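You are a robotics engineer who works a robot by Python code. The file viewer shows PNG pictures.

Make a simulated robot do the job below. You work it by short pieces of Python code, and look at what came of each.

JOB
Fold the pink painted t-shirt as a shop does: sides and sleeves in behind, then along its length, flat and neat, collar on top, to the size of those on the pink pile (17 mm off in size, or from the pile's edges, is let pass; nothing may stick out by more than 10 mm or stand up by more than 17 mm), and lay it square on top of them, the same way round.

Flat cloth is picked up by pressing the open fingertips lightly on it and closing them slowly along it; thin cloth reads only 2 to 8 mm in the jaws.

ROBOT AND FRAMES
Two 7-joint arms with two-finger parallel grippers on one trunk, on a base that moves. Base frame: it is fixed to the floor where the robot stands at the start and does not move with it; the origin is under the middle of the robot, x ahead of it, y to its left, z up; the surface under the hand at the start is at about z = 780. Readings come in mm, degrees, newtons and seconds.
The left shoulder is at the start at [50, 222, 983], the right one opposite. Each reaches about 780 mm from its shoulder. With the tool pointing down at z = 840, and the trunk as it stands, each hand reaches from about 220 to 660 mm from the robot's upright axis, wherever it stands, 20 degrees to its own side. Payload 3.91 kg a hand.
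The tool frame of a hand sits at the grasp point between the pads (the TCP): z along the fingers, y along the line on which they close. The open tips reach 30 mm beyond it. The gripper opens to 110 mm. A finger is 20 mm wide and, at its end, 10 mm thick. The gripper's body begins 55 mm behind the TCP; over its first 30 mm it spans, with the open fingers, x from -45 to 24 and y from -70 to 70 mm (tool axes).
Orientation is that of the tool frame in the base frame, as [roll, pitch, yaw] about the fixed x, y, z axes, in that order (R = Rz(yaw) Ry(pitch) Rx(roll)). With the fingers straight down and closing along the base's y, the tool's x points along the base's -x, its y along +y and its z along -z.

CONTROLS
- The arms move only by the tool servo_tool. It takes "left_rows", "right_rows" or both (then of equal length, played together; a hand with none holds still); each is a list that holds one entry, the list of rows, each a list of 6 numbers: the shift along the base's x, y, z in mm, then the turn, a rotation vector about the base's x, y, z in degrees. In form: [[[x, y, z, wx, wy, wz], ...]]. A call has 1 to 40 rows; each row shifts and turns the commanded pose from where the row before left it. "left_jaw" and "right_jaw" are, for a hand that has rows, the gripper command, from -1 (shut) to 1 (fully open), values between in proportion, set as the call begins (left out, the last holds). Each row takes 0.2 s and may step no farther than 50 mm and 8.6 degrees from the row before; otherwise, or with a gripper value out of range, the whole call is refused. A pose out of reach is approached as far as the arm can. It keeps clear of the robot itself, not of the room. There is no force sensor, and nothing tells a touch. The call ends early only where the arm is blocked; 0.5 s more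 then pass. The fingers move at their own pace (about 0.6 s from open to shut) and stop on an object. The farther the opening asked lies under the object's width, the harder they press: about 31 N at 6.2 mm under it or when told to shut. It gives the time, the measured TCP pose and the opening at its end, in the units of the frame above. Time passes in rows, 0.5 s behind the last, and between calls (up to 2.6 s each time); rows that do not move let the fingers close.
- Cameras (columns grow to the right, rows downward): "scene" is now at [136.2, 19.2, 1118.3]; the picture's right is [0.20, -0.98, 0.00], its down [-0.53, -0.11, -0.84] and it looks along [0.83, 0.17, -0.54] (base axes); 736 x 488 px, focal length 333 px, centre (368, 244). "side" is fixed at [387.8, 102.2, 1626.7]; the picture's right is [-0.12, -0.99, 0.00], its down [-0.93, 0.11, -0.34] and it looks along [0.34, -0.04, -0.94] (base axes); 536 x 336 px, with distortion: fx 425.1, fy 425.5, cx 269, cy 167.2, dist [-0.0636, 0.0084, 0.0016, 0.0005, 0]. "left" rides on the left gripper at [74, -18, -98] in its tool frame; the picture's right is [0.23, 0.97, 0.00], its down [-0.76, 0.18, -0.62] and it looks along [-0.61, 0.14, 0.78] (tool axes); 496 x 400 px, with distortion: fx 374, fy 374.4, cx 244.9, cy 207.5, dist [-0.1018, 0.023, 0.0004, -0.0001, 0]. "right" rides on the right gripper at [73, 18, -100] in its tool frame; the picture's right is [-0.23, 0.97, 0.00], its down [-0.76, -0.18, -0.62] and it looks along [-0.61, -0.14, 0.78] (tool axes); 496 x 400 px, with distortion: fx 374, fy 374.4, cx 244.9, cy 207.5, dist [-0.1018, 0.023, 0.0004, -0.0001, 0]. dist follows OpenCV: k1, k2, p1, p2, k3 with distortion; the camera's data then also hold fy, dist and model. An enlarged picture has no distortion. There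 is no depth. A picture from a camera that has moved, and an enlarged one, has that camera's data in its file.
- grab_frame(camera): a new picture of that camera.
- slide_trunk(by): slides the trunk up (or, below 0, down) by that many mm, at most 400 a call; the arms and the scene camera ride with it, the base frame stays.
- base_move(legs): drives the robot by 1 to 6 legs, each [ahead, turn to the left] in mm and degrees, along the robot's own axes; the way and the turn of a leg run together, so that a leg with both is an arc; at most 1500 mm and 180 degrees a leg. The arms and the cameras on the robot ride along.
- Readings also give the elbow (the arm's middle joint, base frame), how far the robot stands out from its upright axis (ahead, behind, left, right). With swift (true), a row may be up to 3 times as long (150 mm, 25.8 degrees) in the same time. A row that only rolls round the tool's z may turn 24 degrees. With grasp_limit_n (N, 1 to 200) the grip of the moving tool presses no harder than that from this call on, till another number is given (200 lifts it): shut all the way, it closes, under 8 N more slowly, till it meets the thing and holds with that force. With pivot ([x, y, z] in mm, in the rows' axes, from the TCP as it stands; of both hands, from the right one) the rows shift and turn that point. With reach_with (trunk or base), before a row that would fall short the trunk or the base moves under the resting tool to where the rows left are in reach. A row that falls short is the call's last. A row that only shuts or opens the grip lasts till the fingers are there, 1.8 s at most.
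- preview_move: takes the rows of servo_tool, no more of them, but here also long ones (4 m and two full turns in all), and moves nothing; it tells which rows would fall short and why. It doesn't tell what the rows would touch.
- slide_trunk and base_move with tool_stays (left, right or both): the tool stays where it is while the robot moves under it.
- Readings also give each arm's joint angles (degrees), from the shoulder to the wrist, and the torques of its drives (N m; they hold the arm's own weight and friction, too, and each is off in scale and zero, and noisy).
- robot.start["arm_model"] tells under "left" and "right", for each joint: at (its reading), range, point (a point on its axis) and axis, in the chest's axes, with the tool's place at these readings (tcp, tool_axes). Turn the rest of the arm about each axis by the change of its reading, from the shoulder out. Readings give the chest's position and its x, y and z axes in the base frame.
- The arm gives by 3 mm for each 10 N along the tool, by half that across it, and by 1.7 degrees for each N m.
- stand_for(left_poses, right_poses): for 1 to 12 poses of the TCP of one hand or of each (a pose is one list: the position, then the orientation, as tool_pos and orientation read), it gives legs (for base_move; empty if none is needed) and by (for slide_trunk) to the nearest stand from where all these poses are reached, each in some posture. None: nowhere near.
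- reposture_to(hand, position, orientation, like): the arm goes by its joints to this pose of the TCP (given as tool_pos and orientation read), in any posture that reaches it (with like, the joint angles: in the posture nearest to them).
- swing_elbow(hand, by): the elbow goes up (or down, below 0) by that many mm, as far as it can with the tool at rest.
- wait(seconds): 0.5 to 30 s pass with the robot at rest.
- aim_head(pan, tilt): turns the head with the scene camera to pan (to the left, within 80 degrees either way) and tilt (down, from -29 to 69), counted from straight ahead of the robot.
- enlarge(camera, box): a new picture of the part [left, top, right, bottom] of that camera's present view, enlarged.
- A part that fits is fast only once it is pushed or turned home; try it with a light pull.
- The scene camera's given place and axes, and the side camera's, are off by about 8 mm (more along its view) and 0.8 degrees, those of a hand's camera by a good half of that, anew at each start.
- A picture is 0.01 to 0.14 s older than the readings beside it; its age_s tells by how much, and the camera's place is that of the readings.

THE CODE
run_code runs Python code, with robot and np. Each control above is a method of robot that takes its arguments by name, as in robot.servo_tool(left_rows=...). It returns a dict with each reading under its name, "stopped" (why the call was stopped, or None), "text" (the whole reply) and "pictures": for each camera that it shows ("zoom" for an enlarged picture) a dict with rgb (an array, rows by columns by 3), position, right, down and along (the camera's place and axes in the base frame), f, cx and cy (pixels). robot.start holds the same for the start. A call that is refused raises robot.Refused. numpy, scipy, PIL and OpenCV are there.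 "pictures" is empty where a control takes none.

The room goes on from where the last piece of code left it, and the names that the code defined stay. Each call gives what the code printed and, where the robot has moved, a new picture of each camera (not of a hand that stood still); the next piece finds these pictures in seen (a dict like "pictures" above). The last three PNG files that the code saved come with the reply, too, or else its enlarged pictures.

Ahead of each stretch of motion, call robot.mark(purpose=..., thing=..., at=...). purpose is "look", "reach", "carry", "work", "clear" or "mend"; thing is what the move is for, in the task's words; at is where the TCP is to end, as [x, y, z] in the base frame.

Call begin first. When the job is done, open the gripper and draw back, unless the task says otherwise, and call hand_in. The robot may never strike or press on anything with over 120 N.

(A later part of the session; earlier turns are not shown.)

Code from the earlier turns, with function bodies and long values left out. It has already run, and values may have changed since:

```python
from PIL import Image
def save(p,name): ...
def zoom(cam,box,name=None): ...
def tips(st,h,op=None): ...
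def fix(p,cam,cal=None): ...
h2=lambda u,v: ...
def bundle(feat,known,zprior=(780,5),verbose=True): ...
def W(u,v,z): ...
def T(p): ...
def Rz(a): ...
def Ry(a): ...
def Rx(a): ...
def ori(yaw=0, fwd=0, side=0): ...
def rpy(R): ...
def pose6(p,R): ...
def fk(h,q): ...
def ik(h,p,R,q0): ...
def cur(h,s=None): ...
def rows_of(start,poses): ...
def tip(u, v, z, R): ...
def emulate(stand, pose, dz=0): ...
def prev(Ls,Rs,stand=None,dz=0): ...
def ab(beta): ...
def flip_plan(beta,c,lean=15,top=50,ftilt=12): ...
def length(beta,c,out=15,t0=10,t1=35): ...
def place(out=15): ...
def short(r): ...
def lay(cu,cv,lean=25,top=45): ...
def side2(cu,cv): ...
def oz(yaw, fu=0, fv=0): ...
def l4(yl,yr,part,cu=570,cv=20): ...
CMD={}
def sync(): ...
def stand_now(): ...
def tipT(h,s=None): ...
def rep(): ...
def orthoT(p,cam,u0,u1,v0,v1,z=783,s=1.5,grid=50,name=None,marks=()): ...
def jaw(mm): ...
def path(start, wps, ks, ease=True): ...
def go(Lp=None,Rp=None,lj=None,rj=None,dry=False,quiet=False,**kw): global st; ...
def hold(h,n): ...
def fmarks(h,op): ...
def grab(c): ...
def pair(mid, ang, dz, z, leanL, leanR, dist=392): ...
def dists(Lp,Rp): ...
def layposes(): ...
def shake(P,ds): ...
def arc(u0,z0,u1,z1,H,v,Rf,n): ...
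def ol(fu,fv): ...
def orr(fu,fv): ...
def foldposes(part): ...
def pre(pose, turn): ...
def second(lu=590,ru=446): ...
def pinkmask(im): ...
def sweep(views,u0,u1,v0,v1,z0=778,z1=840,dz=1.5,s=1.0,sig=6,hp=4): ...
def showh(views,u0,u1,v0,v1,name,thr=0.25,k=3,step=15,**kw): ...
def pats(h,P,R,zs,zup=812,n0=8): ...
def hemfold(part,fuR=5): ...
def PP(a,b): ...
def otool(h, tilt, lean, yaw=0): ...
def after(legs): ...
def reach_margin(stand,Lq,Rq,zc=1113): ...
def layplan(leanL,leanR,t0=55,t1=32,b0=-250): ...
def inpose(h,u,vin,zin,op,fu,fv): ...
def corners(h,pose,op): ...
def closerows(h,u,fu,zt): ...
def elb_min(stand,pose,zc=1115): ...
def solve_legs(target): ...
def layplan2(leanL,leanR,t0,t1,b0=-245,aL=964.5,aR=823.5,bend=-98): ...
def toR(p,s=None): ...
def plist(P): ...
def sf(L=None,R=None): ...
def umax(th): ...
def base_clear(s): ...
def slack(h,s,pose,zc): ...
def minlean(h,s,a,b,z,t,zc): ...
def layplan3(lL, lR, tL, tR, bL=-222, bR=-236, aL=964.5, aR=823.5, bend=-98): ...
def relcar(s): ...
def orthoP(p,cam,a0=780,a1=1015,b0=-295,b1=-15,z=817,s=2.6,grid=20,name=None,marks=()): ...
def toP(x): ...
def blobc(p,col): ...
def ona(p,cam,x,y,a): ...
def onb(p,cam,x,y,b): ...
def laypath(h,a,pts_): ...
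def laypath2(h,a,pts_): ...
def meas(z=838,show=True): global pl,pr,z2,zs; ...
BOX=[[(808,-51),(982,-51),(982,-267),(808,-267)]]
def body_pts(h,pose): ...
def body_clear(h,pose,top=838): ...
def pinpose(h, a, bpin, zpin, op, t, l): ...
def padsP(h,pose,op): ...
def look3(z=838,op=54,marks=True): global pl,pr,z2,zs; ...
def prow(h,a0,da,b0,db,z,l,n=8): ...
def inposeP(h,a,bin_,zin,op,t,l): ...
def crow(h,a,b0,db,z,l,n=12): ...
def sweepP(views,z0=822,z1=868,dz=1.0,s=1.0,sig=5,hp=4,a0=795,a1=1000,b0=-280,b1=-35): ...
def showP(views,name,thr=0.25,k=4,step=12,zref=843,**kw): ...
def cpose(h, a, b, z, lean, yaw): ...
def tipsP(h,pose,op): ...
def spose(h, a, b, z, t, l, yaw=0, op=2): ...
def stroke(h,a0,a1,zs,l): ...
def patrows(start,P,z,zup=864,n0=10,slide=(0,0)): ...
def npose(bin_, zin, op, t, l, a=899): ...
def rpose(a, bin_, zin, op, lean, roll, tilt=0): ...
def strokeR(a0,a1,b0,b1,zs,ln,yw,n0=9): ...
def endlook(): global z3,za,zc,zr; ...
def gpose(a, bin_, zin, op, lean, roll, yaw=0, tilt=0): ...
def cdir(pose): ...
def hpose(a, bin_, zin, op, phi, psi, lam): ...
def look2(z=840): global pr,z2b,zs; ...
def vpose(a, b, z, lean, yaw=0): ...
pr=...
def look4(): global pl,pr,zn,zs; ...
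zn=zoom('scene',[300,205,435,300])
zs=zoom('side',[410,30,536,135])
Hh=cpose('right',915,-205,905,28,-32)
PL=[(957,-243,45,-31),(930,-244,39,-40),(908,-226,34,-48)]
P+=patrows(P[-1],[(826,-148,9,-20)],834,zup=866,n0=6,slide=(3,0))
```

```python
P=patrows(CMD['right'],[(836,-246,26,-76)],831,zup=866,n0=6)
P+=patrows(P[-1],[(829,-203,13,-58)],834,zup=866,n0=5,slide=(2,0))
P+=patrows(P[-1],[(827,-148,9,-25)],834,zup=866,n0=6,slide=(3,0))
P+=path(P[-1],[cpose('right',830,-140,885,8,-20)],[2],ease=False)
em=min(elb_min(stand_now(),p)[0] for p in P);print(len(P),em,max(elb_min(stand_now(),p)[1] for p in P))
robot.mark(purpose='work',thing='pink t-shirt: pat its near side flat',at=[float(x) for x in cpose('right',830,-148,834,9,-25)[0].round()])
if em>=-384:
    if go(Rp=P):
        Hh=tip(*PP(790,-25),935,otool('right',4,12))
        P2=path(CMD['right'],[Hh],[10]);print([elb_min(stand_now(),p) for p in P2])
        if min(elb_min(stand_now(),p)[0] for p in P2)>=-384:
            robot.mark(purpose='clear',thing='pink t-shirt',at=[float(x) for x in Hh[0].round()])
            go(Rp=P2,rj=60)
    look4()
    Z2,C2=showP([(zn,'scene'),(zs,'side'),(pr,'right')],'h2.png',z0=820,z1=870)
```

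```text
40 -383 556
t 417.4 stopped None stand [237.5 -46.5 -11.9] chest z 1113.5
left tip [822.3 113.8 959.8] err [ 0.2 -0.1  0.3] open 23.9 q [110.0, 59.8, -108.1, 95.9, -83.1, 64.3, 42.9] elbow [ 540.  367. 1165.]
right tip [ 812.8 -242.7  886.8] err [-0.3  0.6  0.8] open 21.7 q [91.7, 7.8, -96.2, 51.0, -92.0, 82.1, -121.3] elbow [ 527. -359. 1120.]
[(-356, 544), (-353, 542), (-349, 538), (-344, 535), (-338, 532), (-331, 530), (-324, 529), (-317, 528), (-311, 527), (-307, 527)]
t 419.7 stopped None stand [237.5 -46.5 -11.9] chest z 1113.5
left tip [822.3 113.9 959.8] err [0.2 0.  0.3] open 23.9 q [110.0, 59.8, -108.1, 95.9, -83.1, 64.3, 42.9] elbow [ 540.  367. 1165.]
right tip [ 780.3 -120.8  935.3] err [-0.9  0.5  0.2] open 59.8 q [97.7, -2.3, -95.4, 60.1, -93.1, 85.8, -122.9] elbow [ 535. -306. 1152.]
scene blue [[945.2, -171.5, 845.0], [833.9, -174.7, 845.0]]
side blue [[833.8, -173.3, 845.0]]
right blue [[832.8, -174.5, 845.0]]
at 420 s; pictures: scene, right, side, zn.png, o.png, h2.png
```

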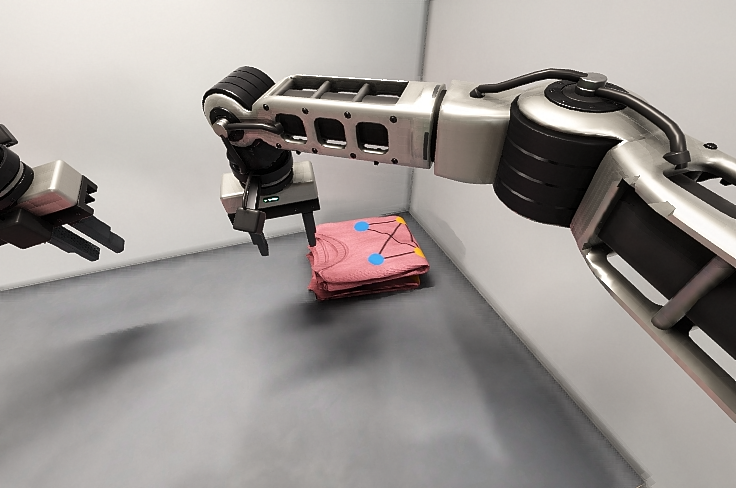

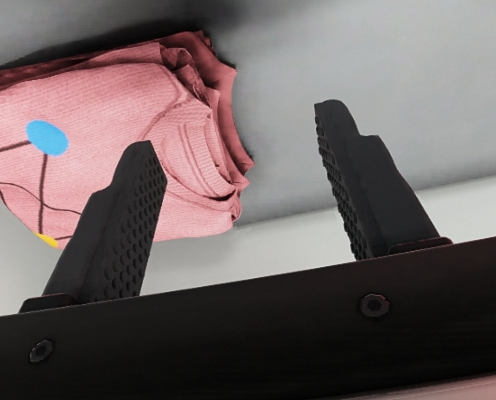

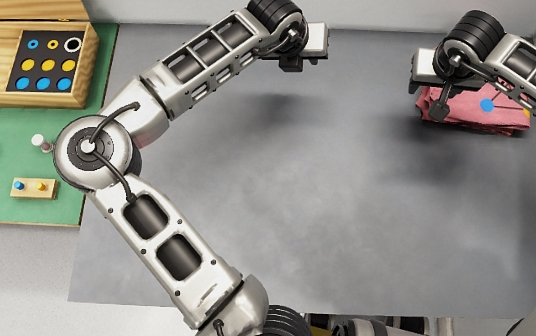

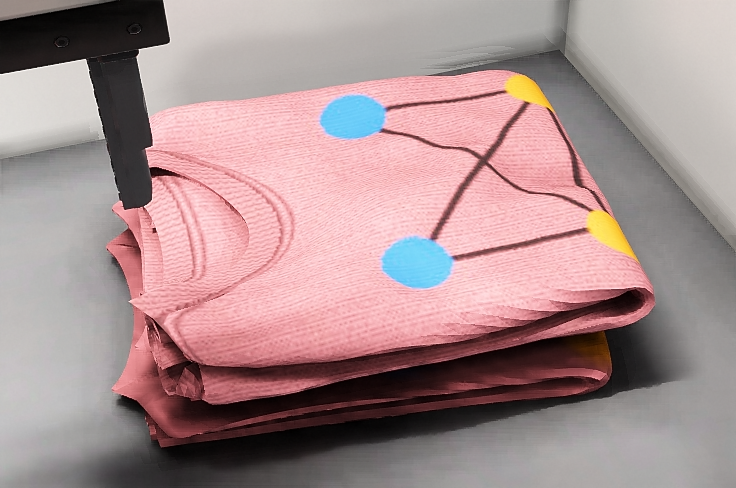

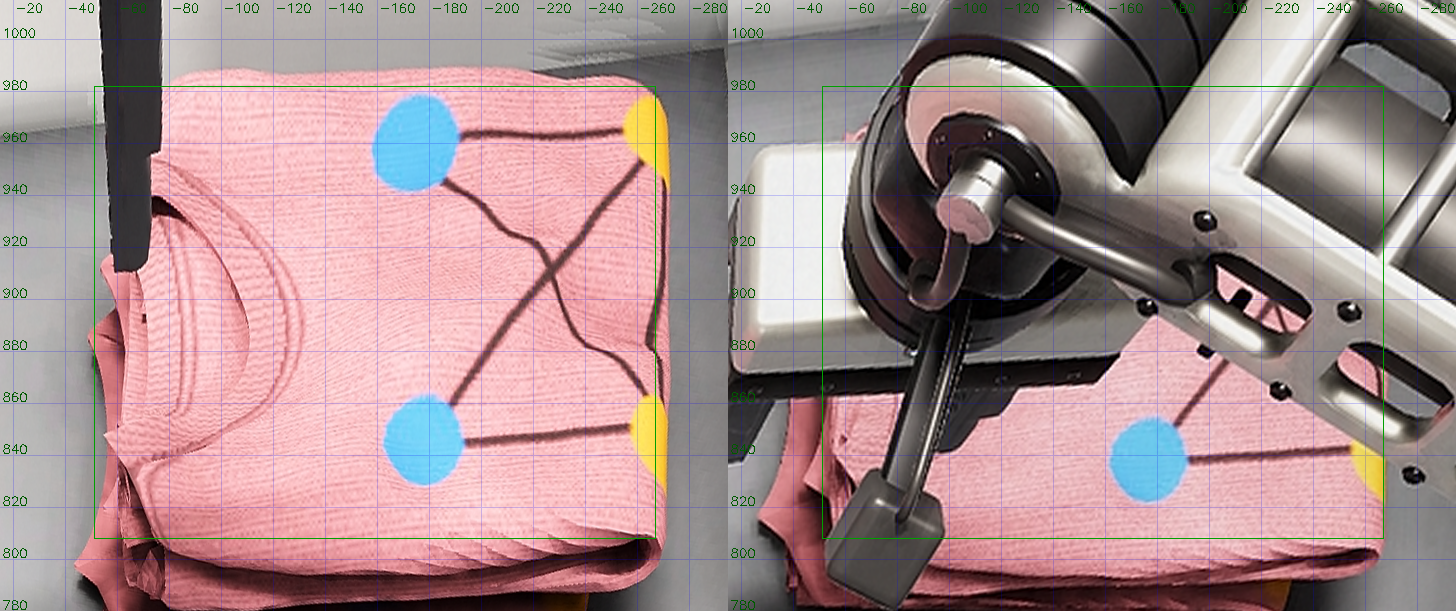

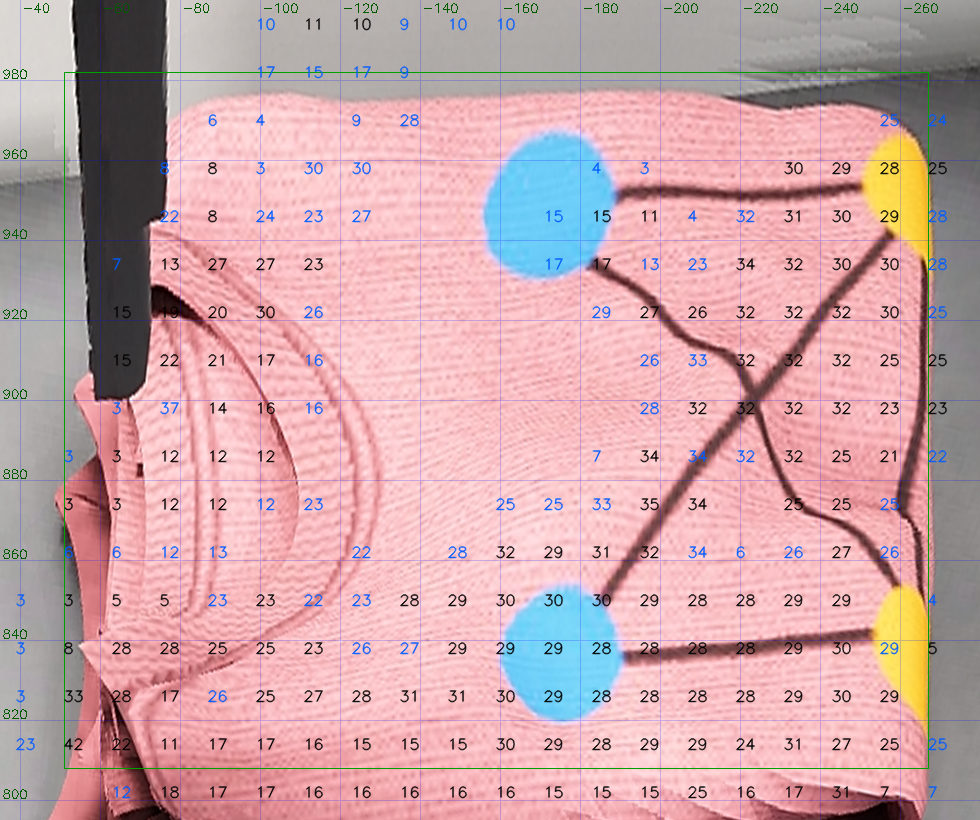

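```python
zn2=zoom('scene',[300,255,435,308]);zsn=zoom('side',[410,85,536,140]);zrr=zoom('right',[0,20,270,260],'zr.png')
ims=[]
for z in (818,832):
    ims+= [orthoP(p,c,778,822,-285,-30,z=z,s=4.2,grid=10,marks=BOX) for p,c in((zn2,'scene'),(zsn,'side'),(zrr,'right'))]
Image.fromarray(np.concatenate(ims,0)).save('o.png')
zc=zoom('scene',[298,250,360,308],'zc.png')
```

```text
at 420 s; pictures: zr.png, o.png, zc.png
```

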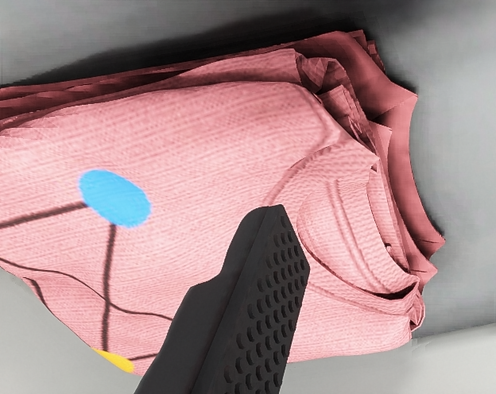

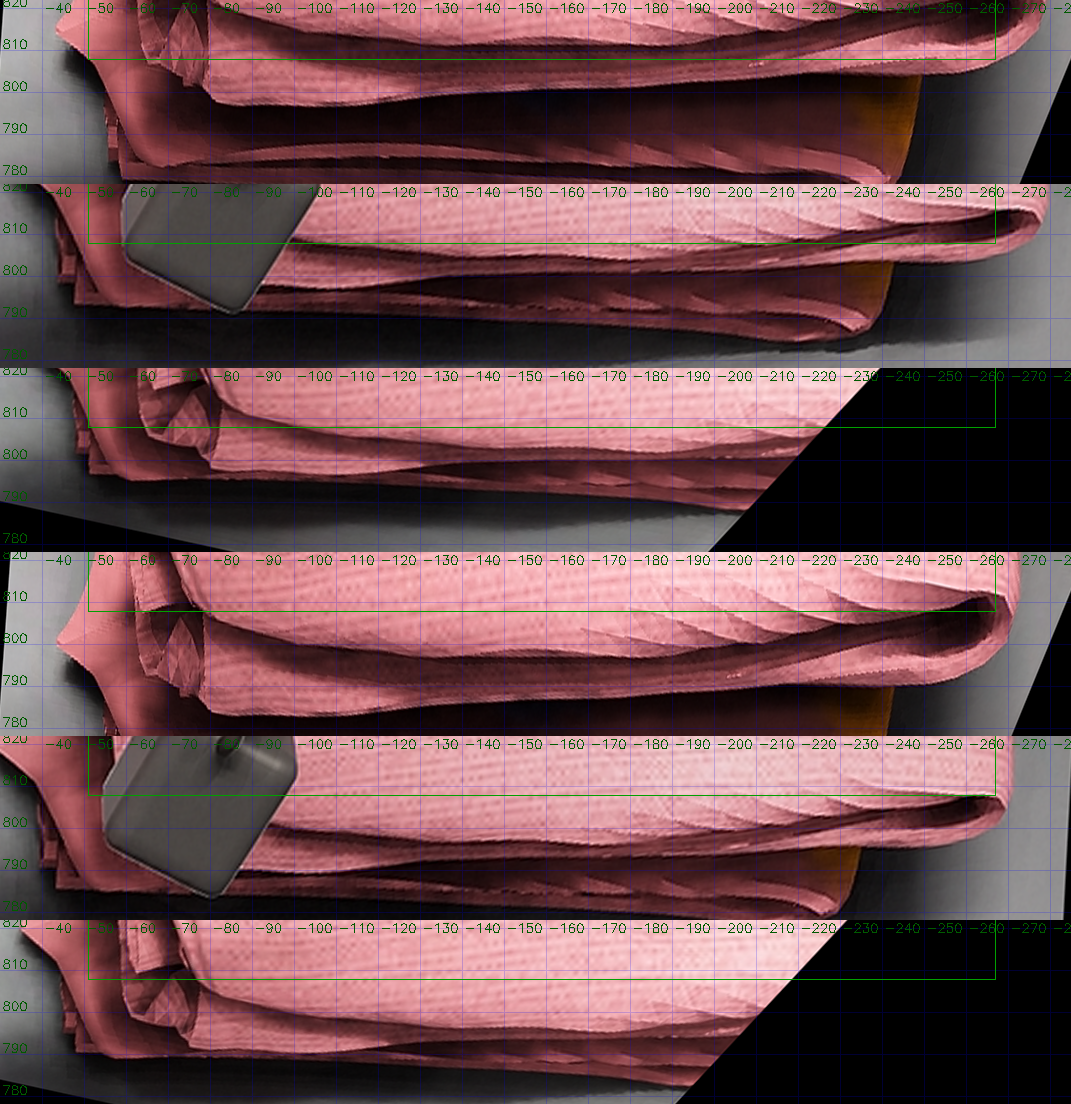

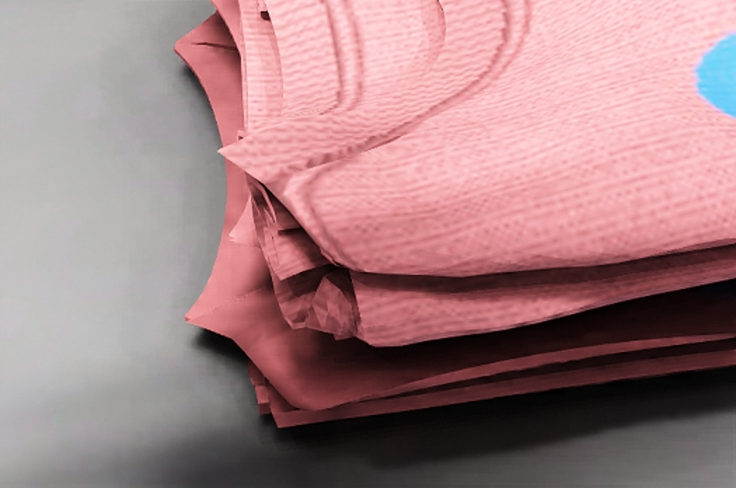

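```python
Hh=tip(*PP(735,35),975,otool('right',6,10))
P2=path(CMD['right'],[Hh],[10]);print([elb_min(stand_now(),p) for p in P2])
Lq=(CMD['left'][0]+W(-40,25,20)-W(0,0,0),CMD['left'][1])
PL_=path(CMD['left'],[Lq],[10])
robot.mark(purpose='clear',thing='pink t-shirt',at=[float(x) for x in Hh[0].round()])
if min(elb_min(stand_now(),p)[0] for p in P2)>=-384:
    go(Lp=PL_,Rp=P2,lj=100,rj=100)
    look4()
    save(zs,'zs.png')
```

```text
[(-305, 526), (-302, 526), (-298, 525), (-293, 524), (-287, 524), (-282, 524), (-276, 524), (-271, 524), (-267, 525), (-264, 525)]
t 422.2 stopped None stand [237.5 -46.5 -11.9] chest z 1113.5
left tip [782.  138.6 979.5] err [-0.2 -0.2  0. ] open 100.1 q [113.9, 68.6, -106.5, 105.5, -83.7, 69.2, 44.2] elbow [ 506.  397. 1160.]
right tip [733.6 -54.2 975.6] err [-0.4  0.6  0.5] open 99.8 q [102.6, -10.3, -92.3, 60.9, -89.0, 93.1, -114.9] elbow [ 532. -264. 1176.]
scene blue [[945.2, -171.5, 845.0], [833.9, -174.8, 845.0]]
side blue [[826.7, -170.7, 845.0]]
right blue [[832.8, -174.8, 845.0], [946.5, -167.3, 845.0]]
at 422 s; pictures: scene, right, left, side, zn.png, o.png, zs.png
```

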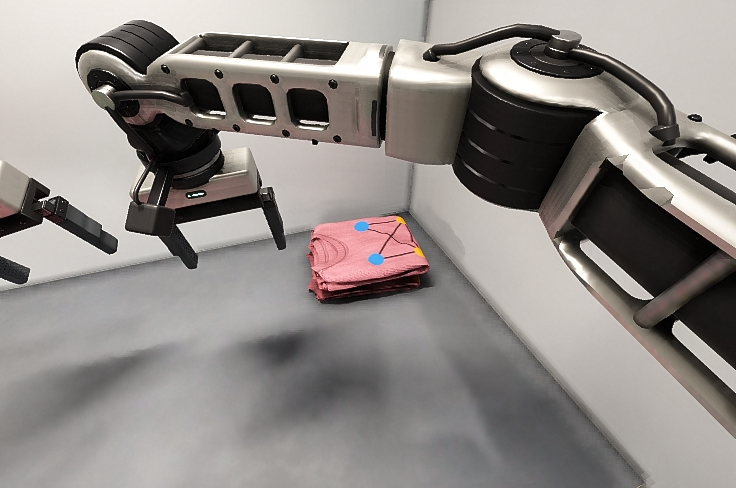

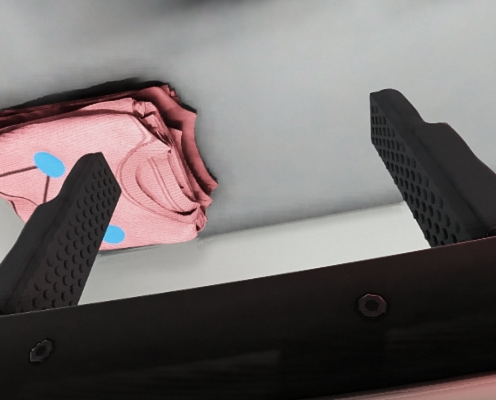

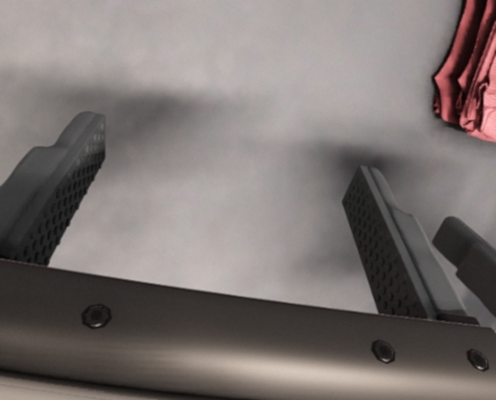

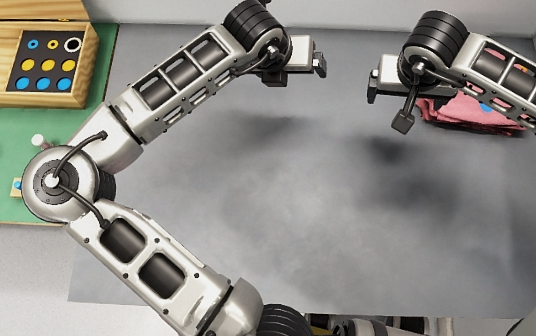

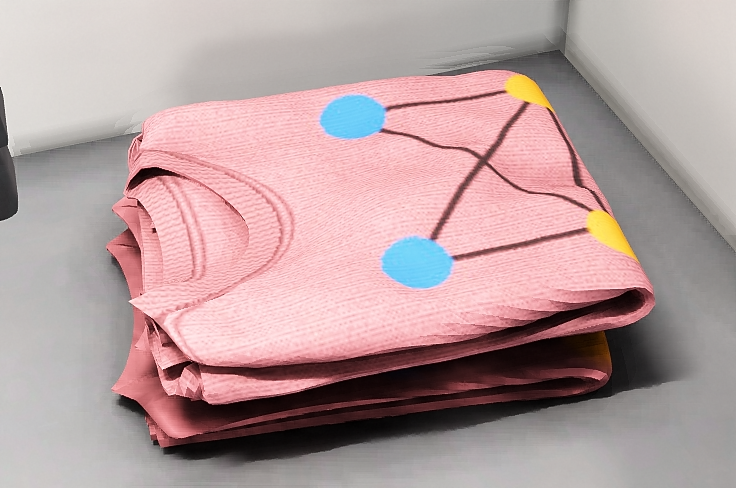

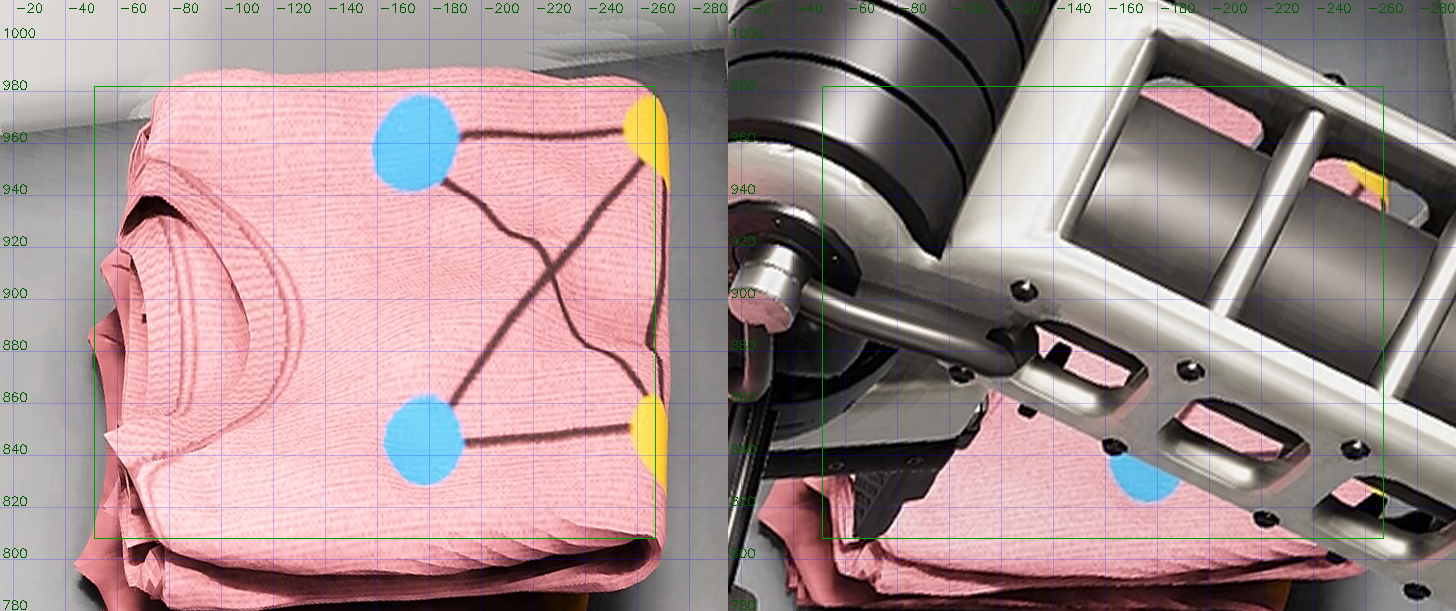

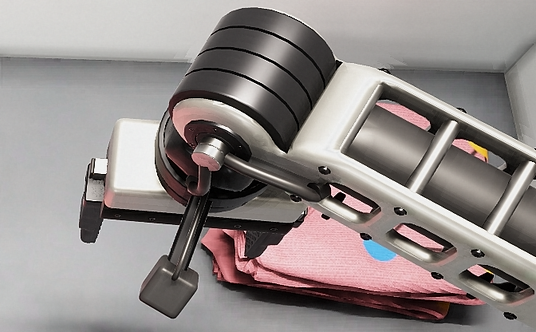

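Request:
hand_in()

```text
Handed in.
```

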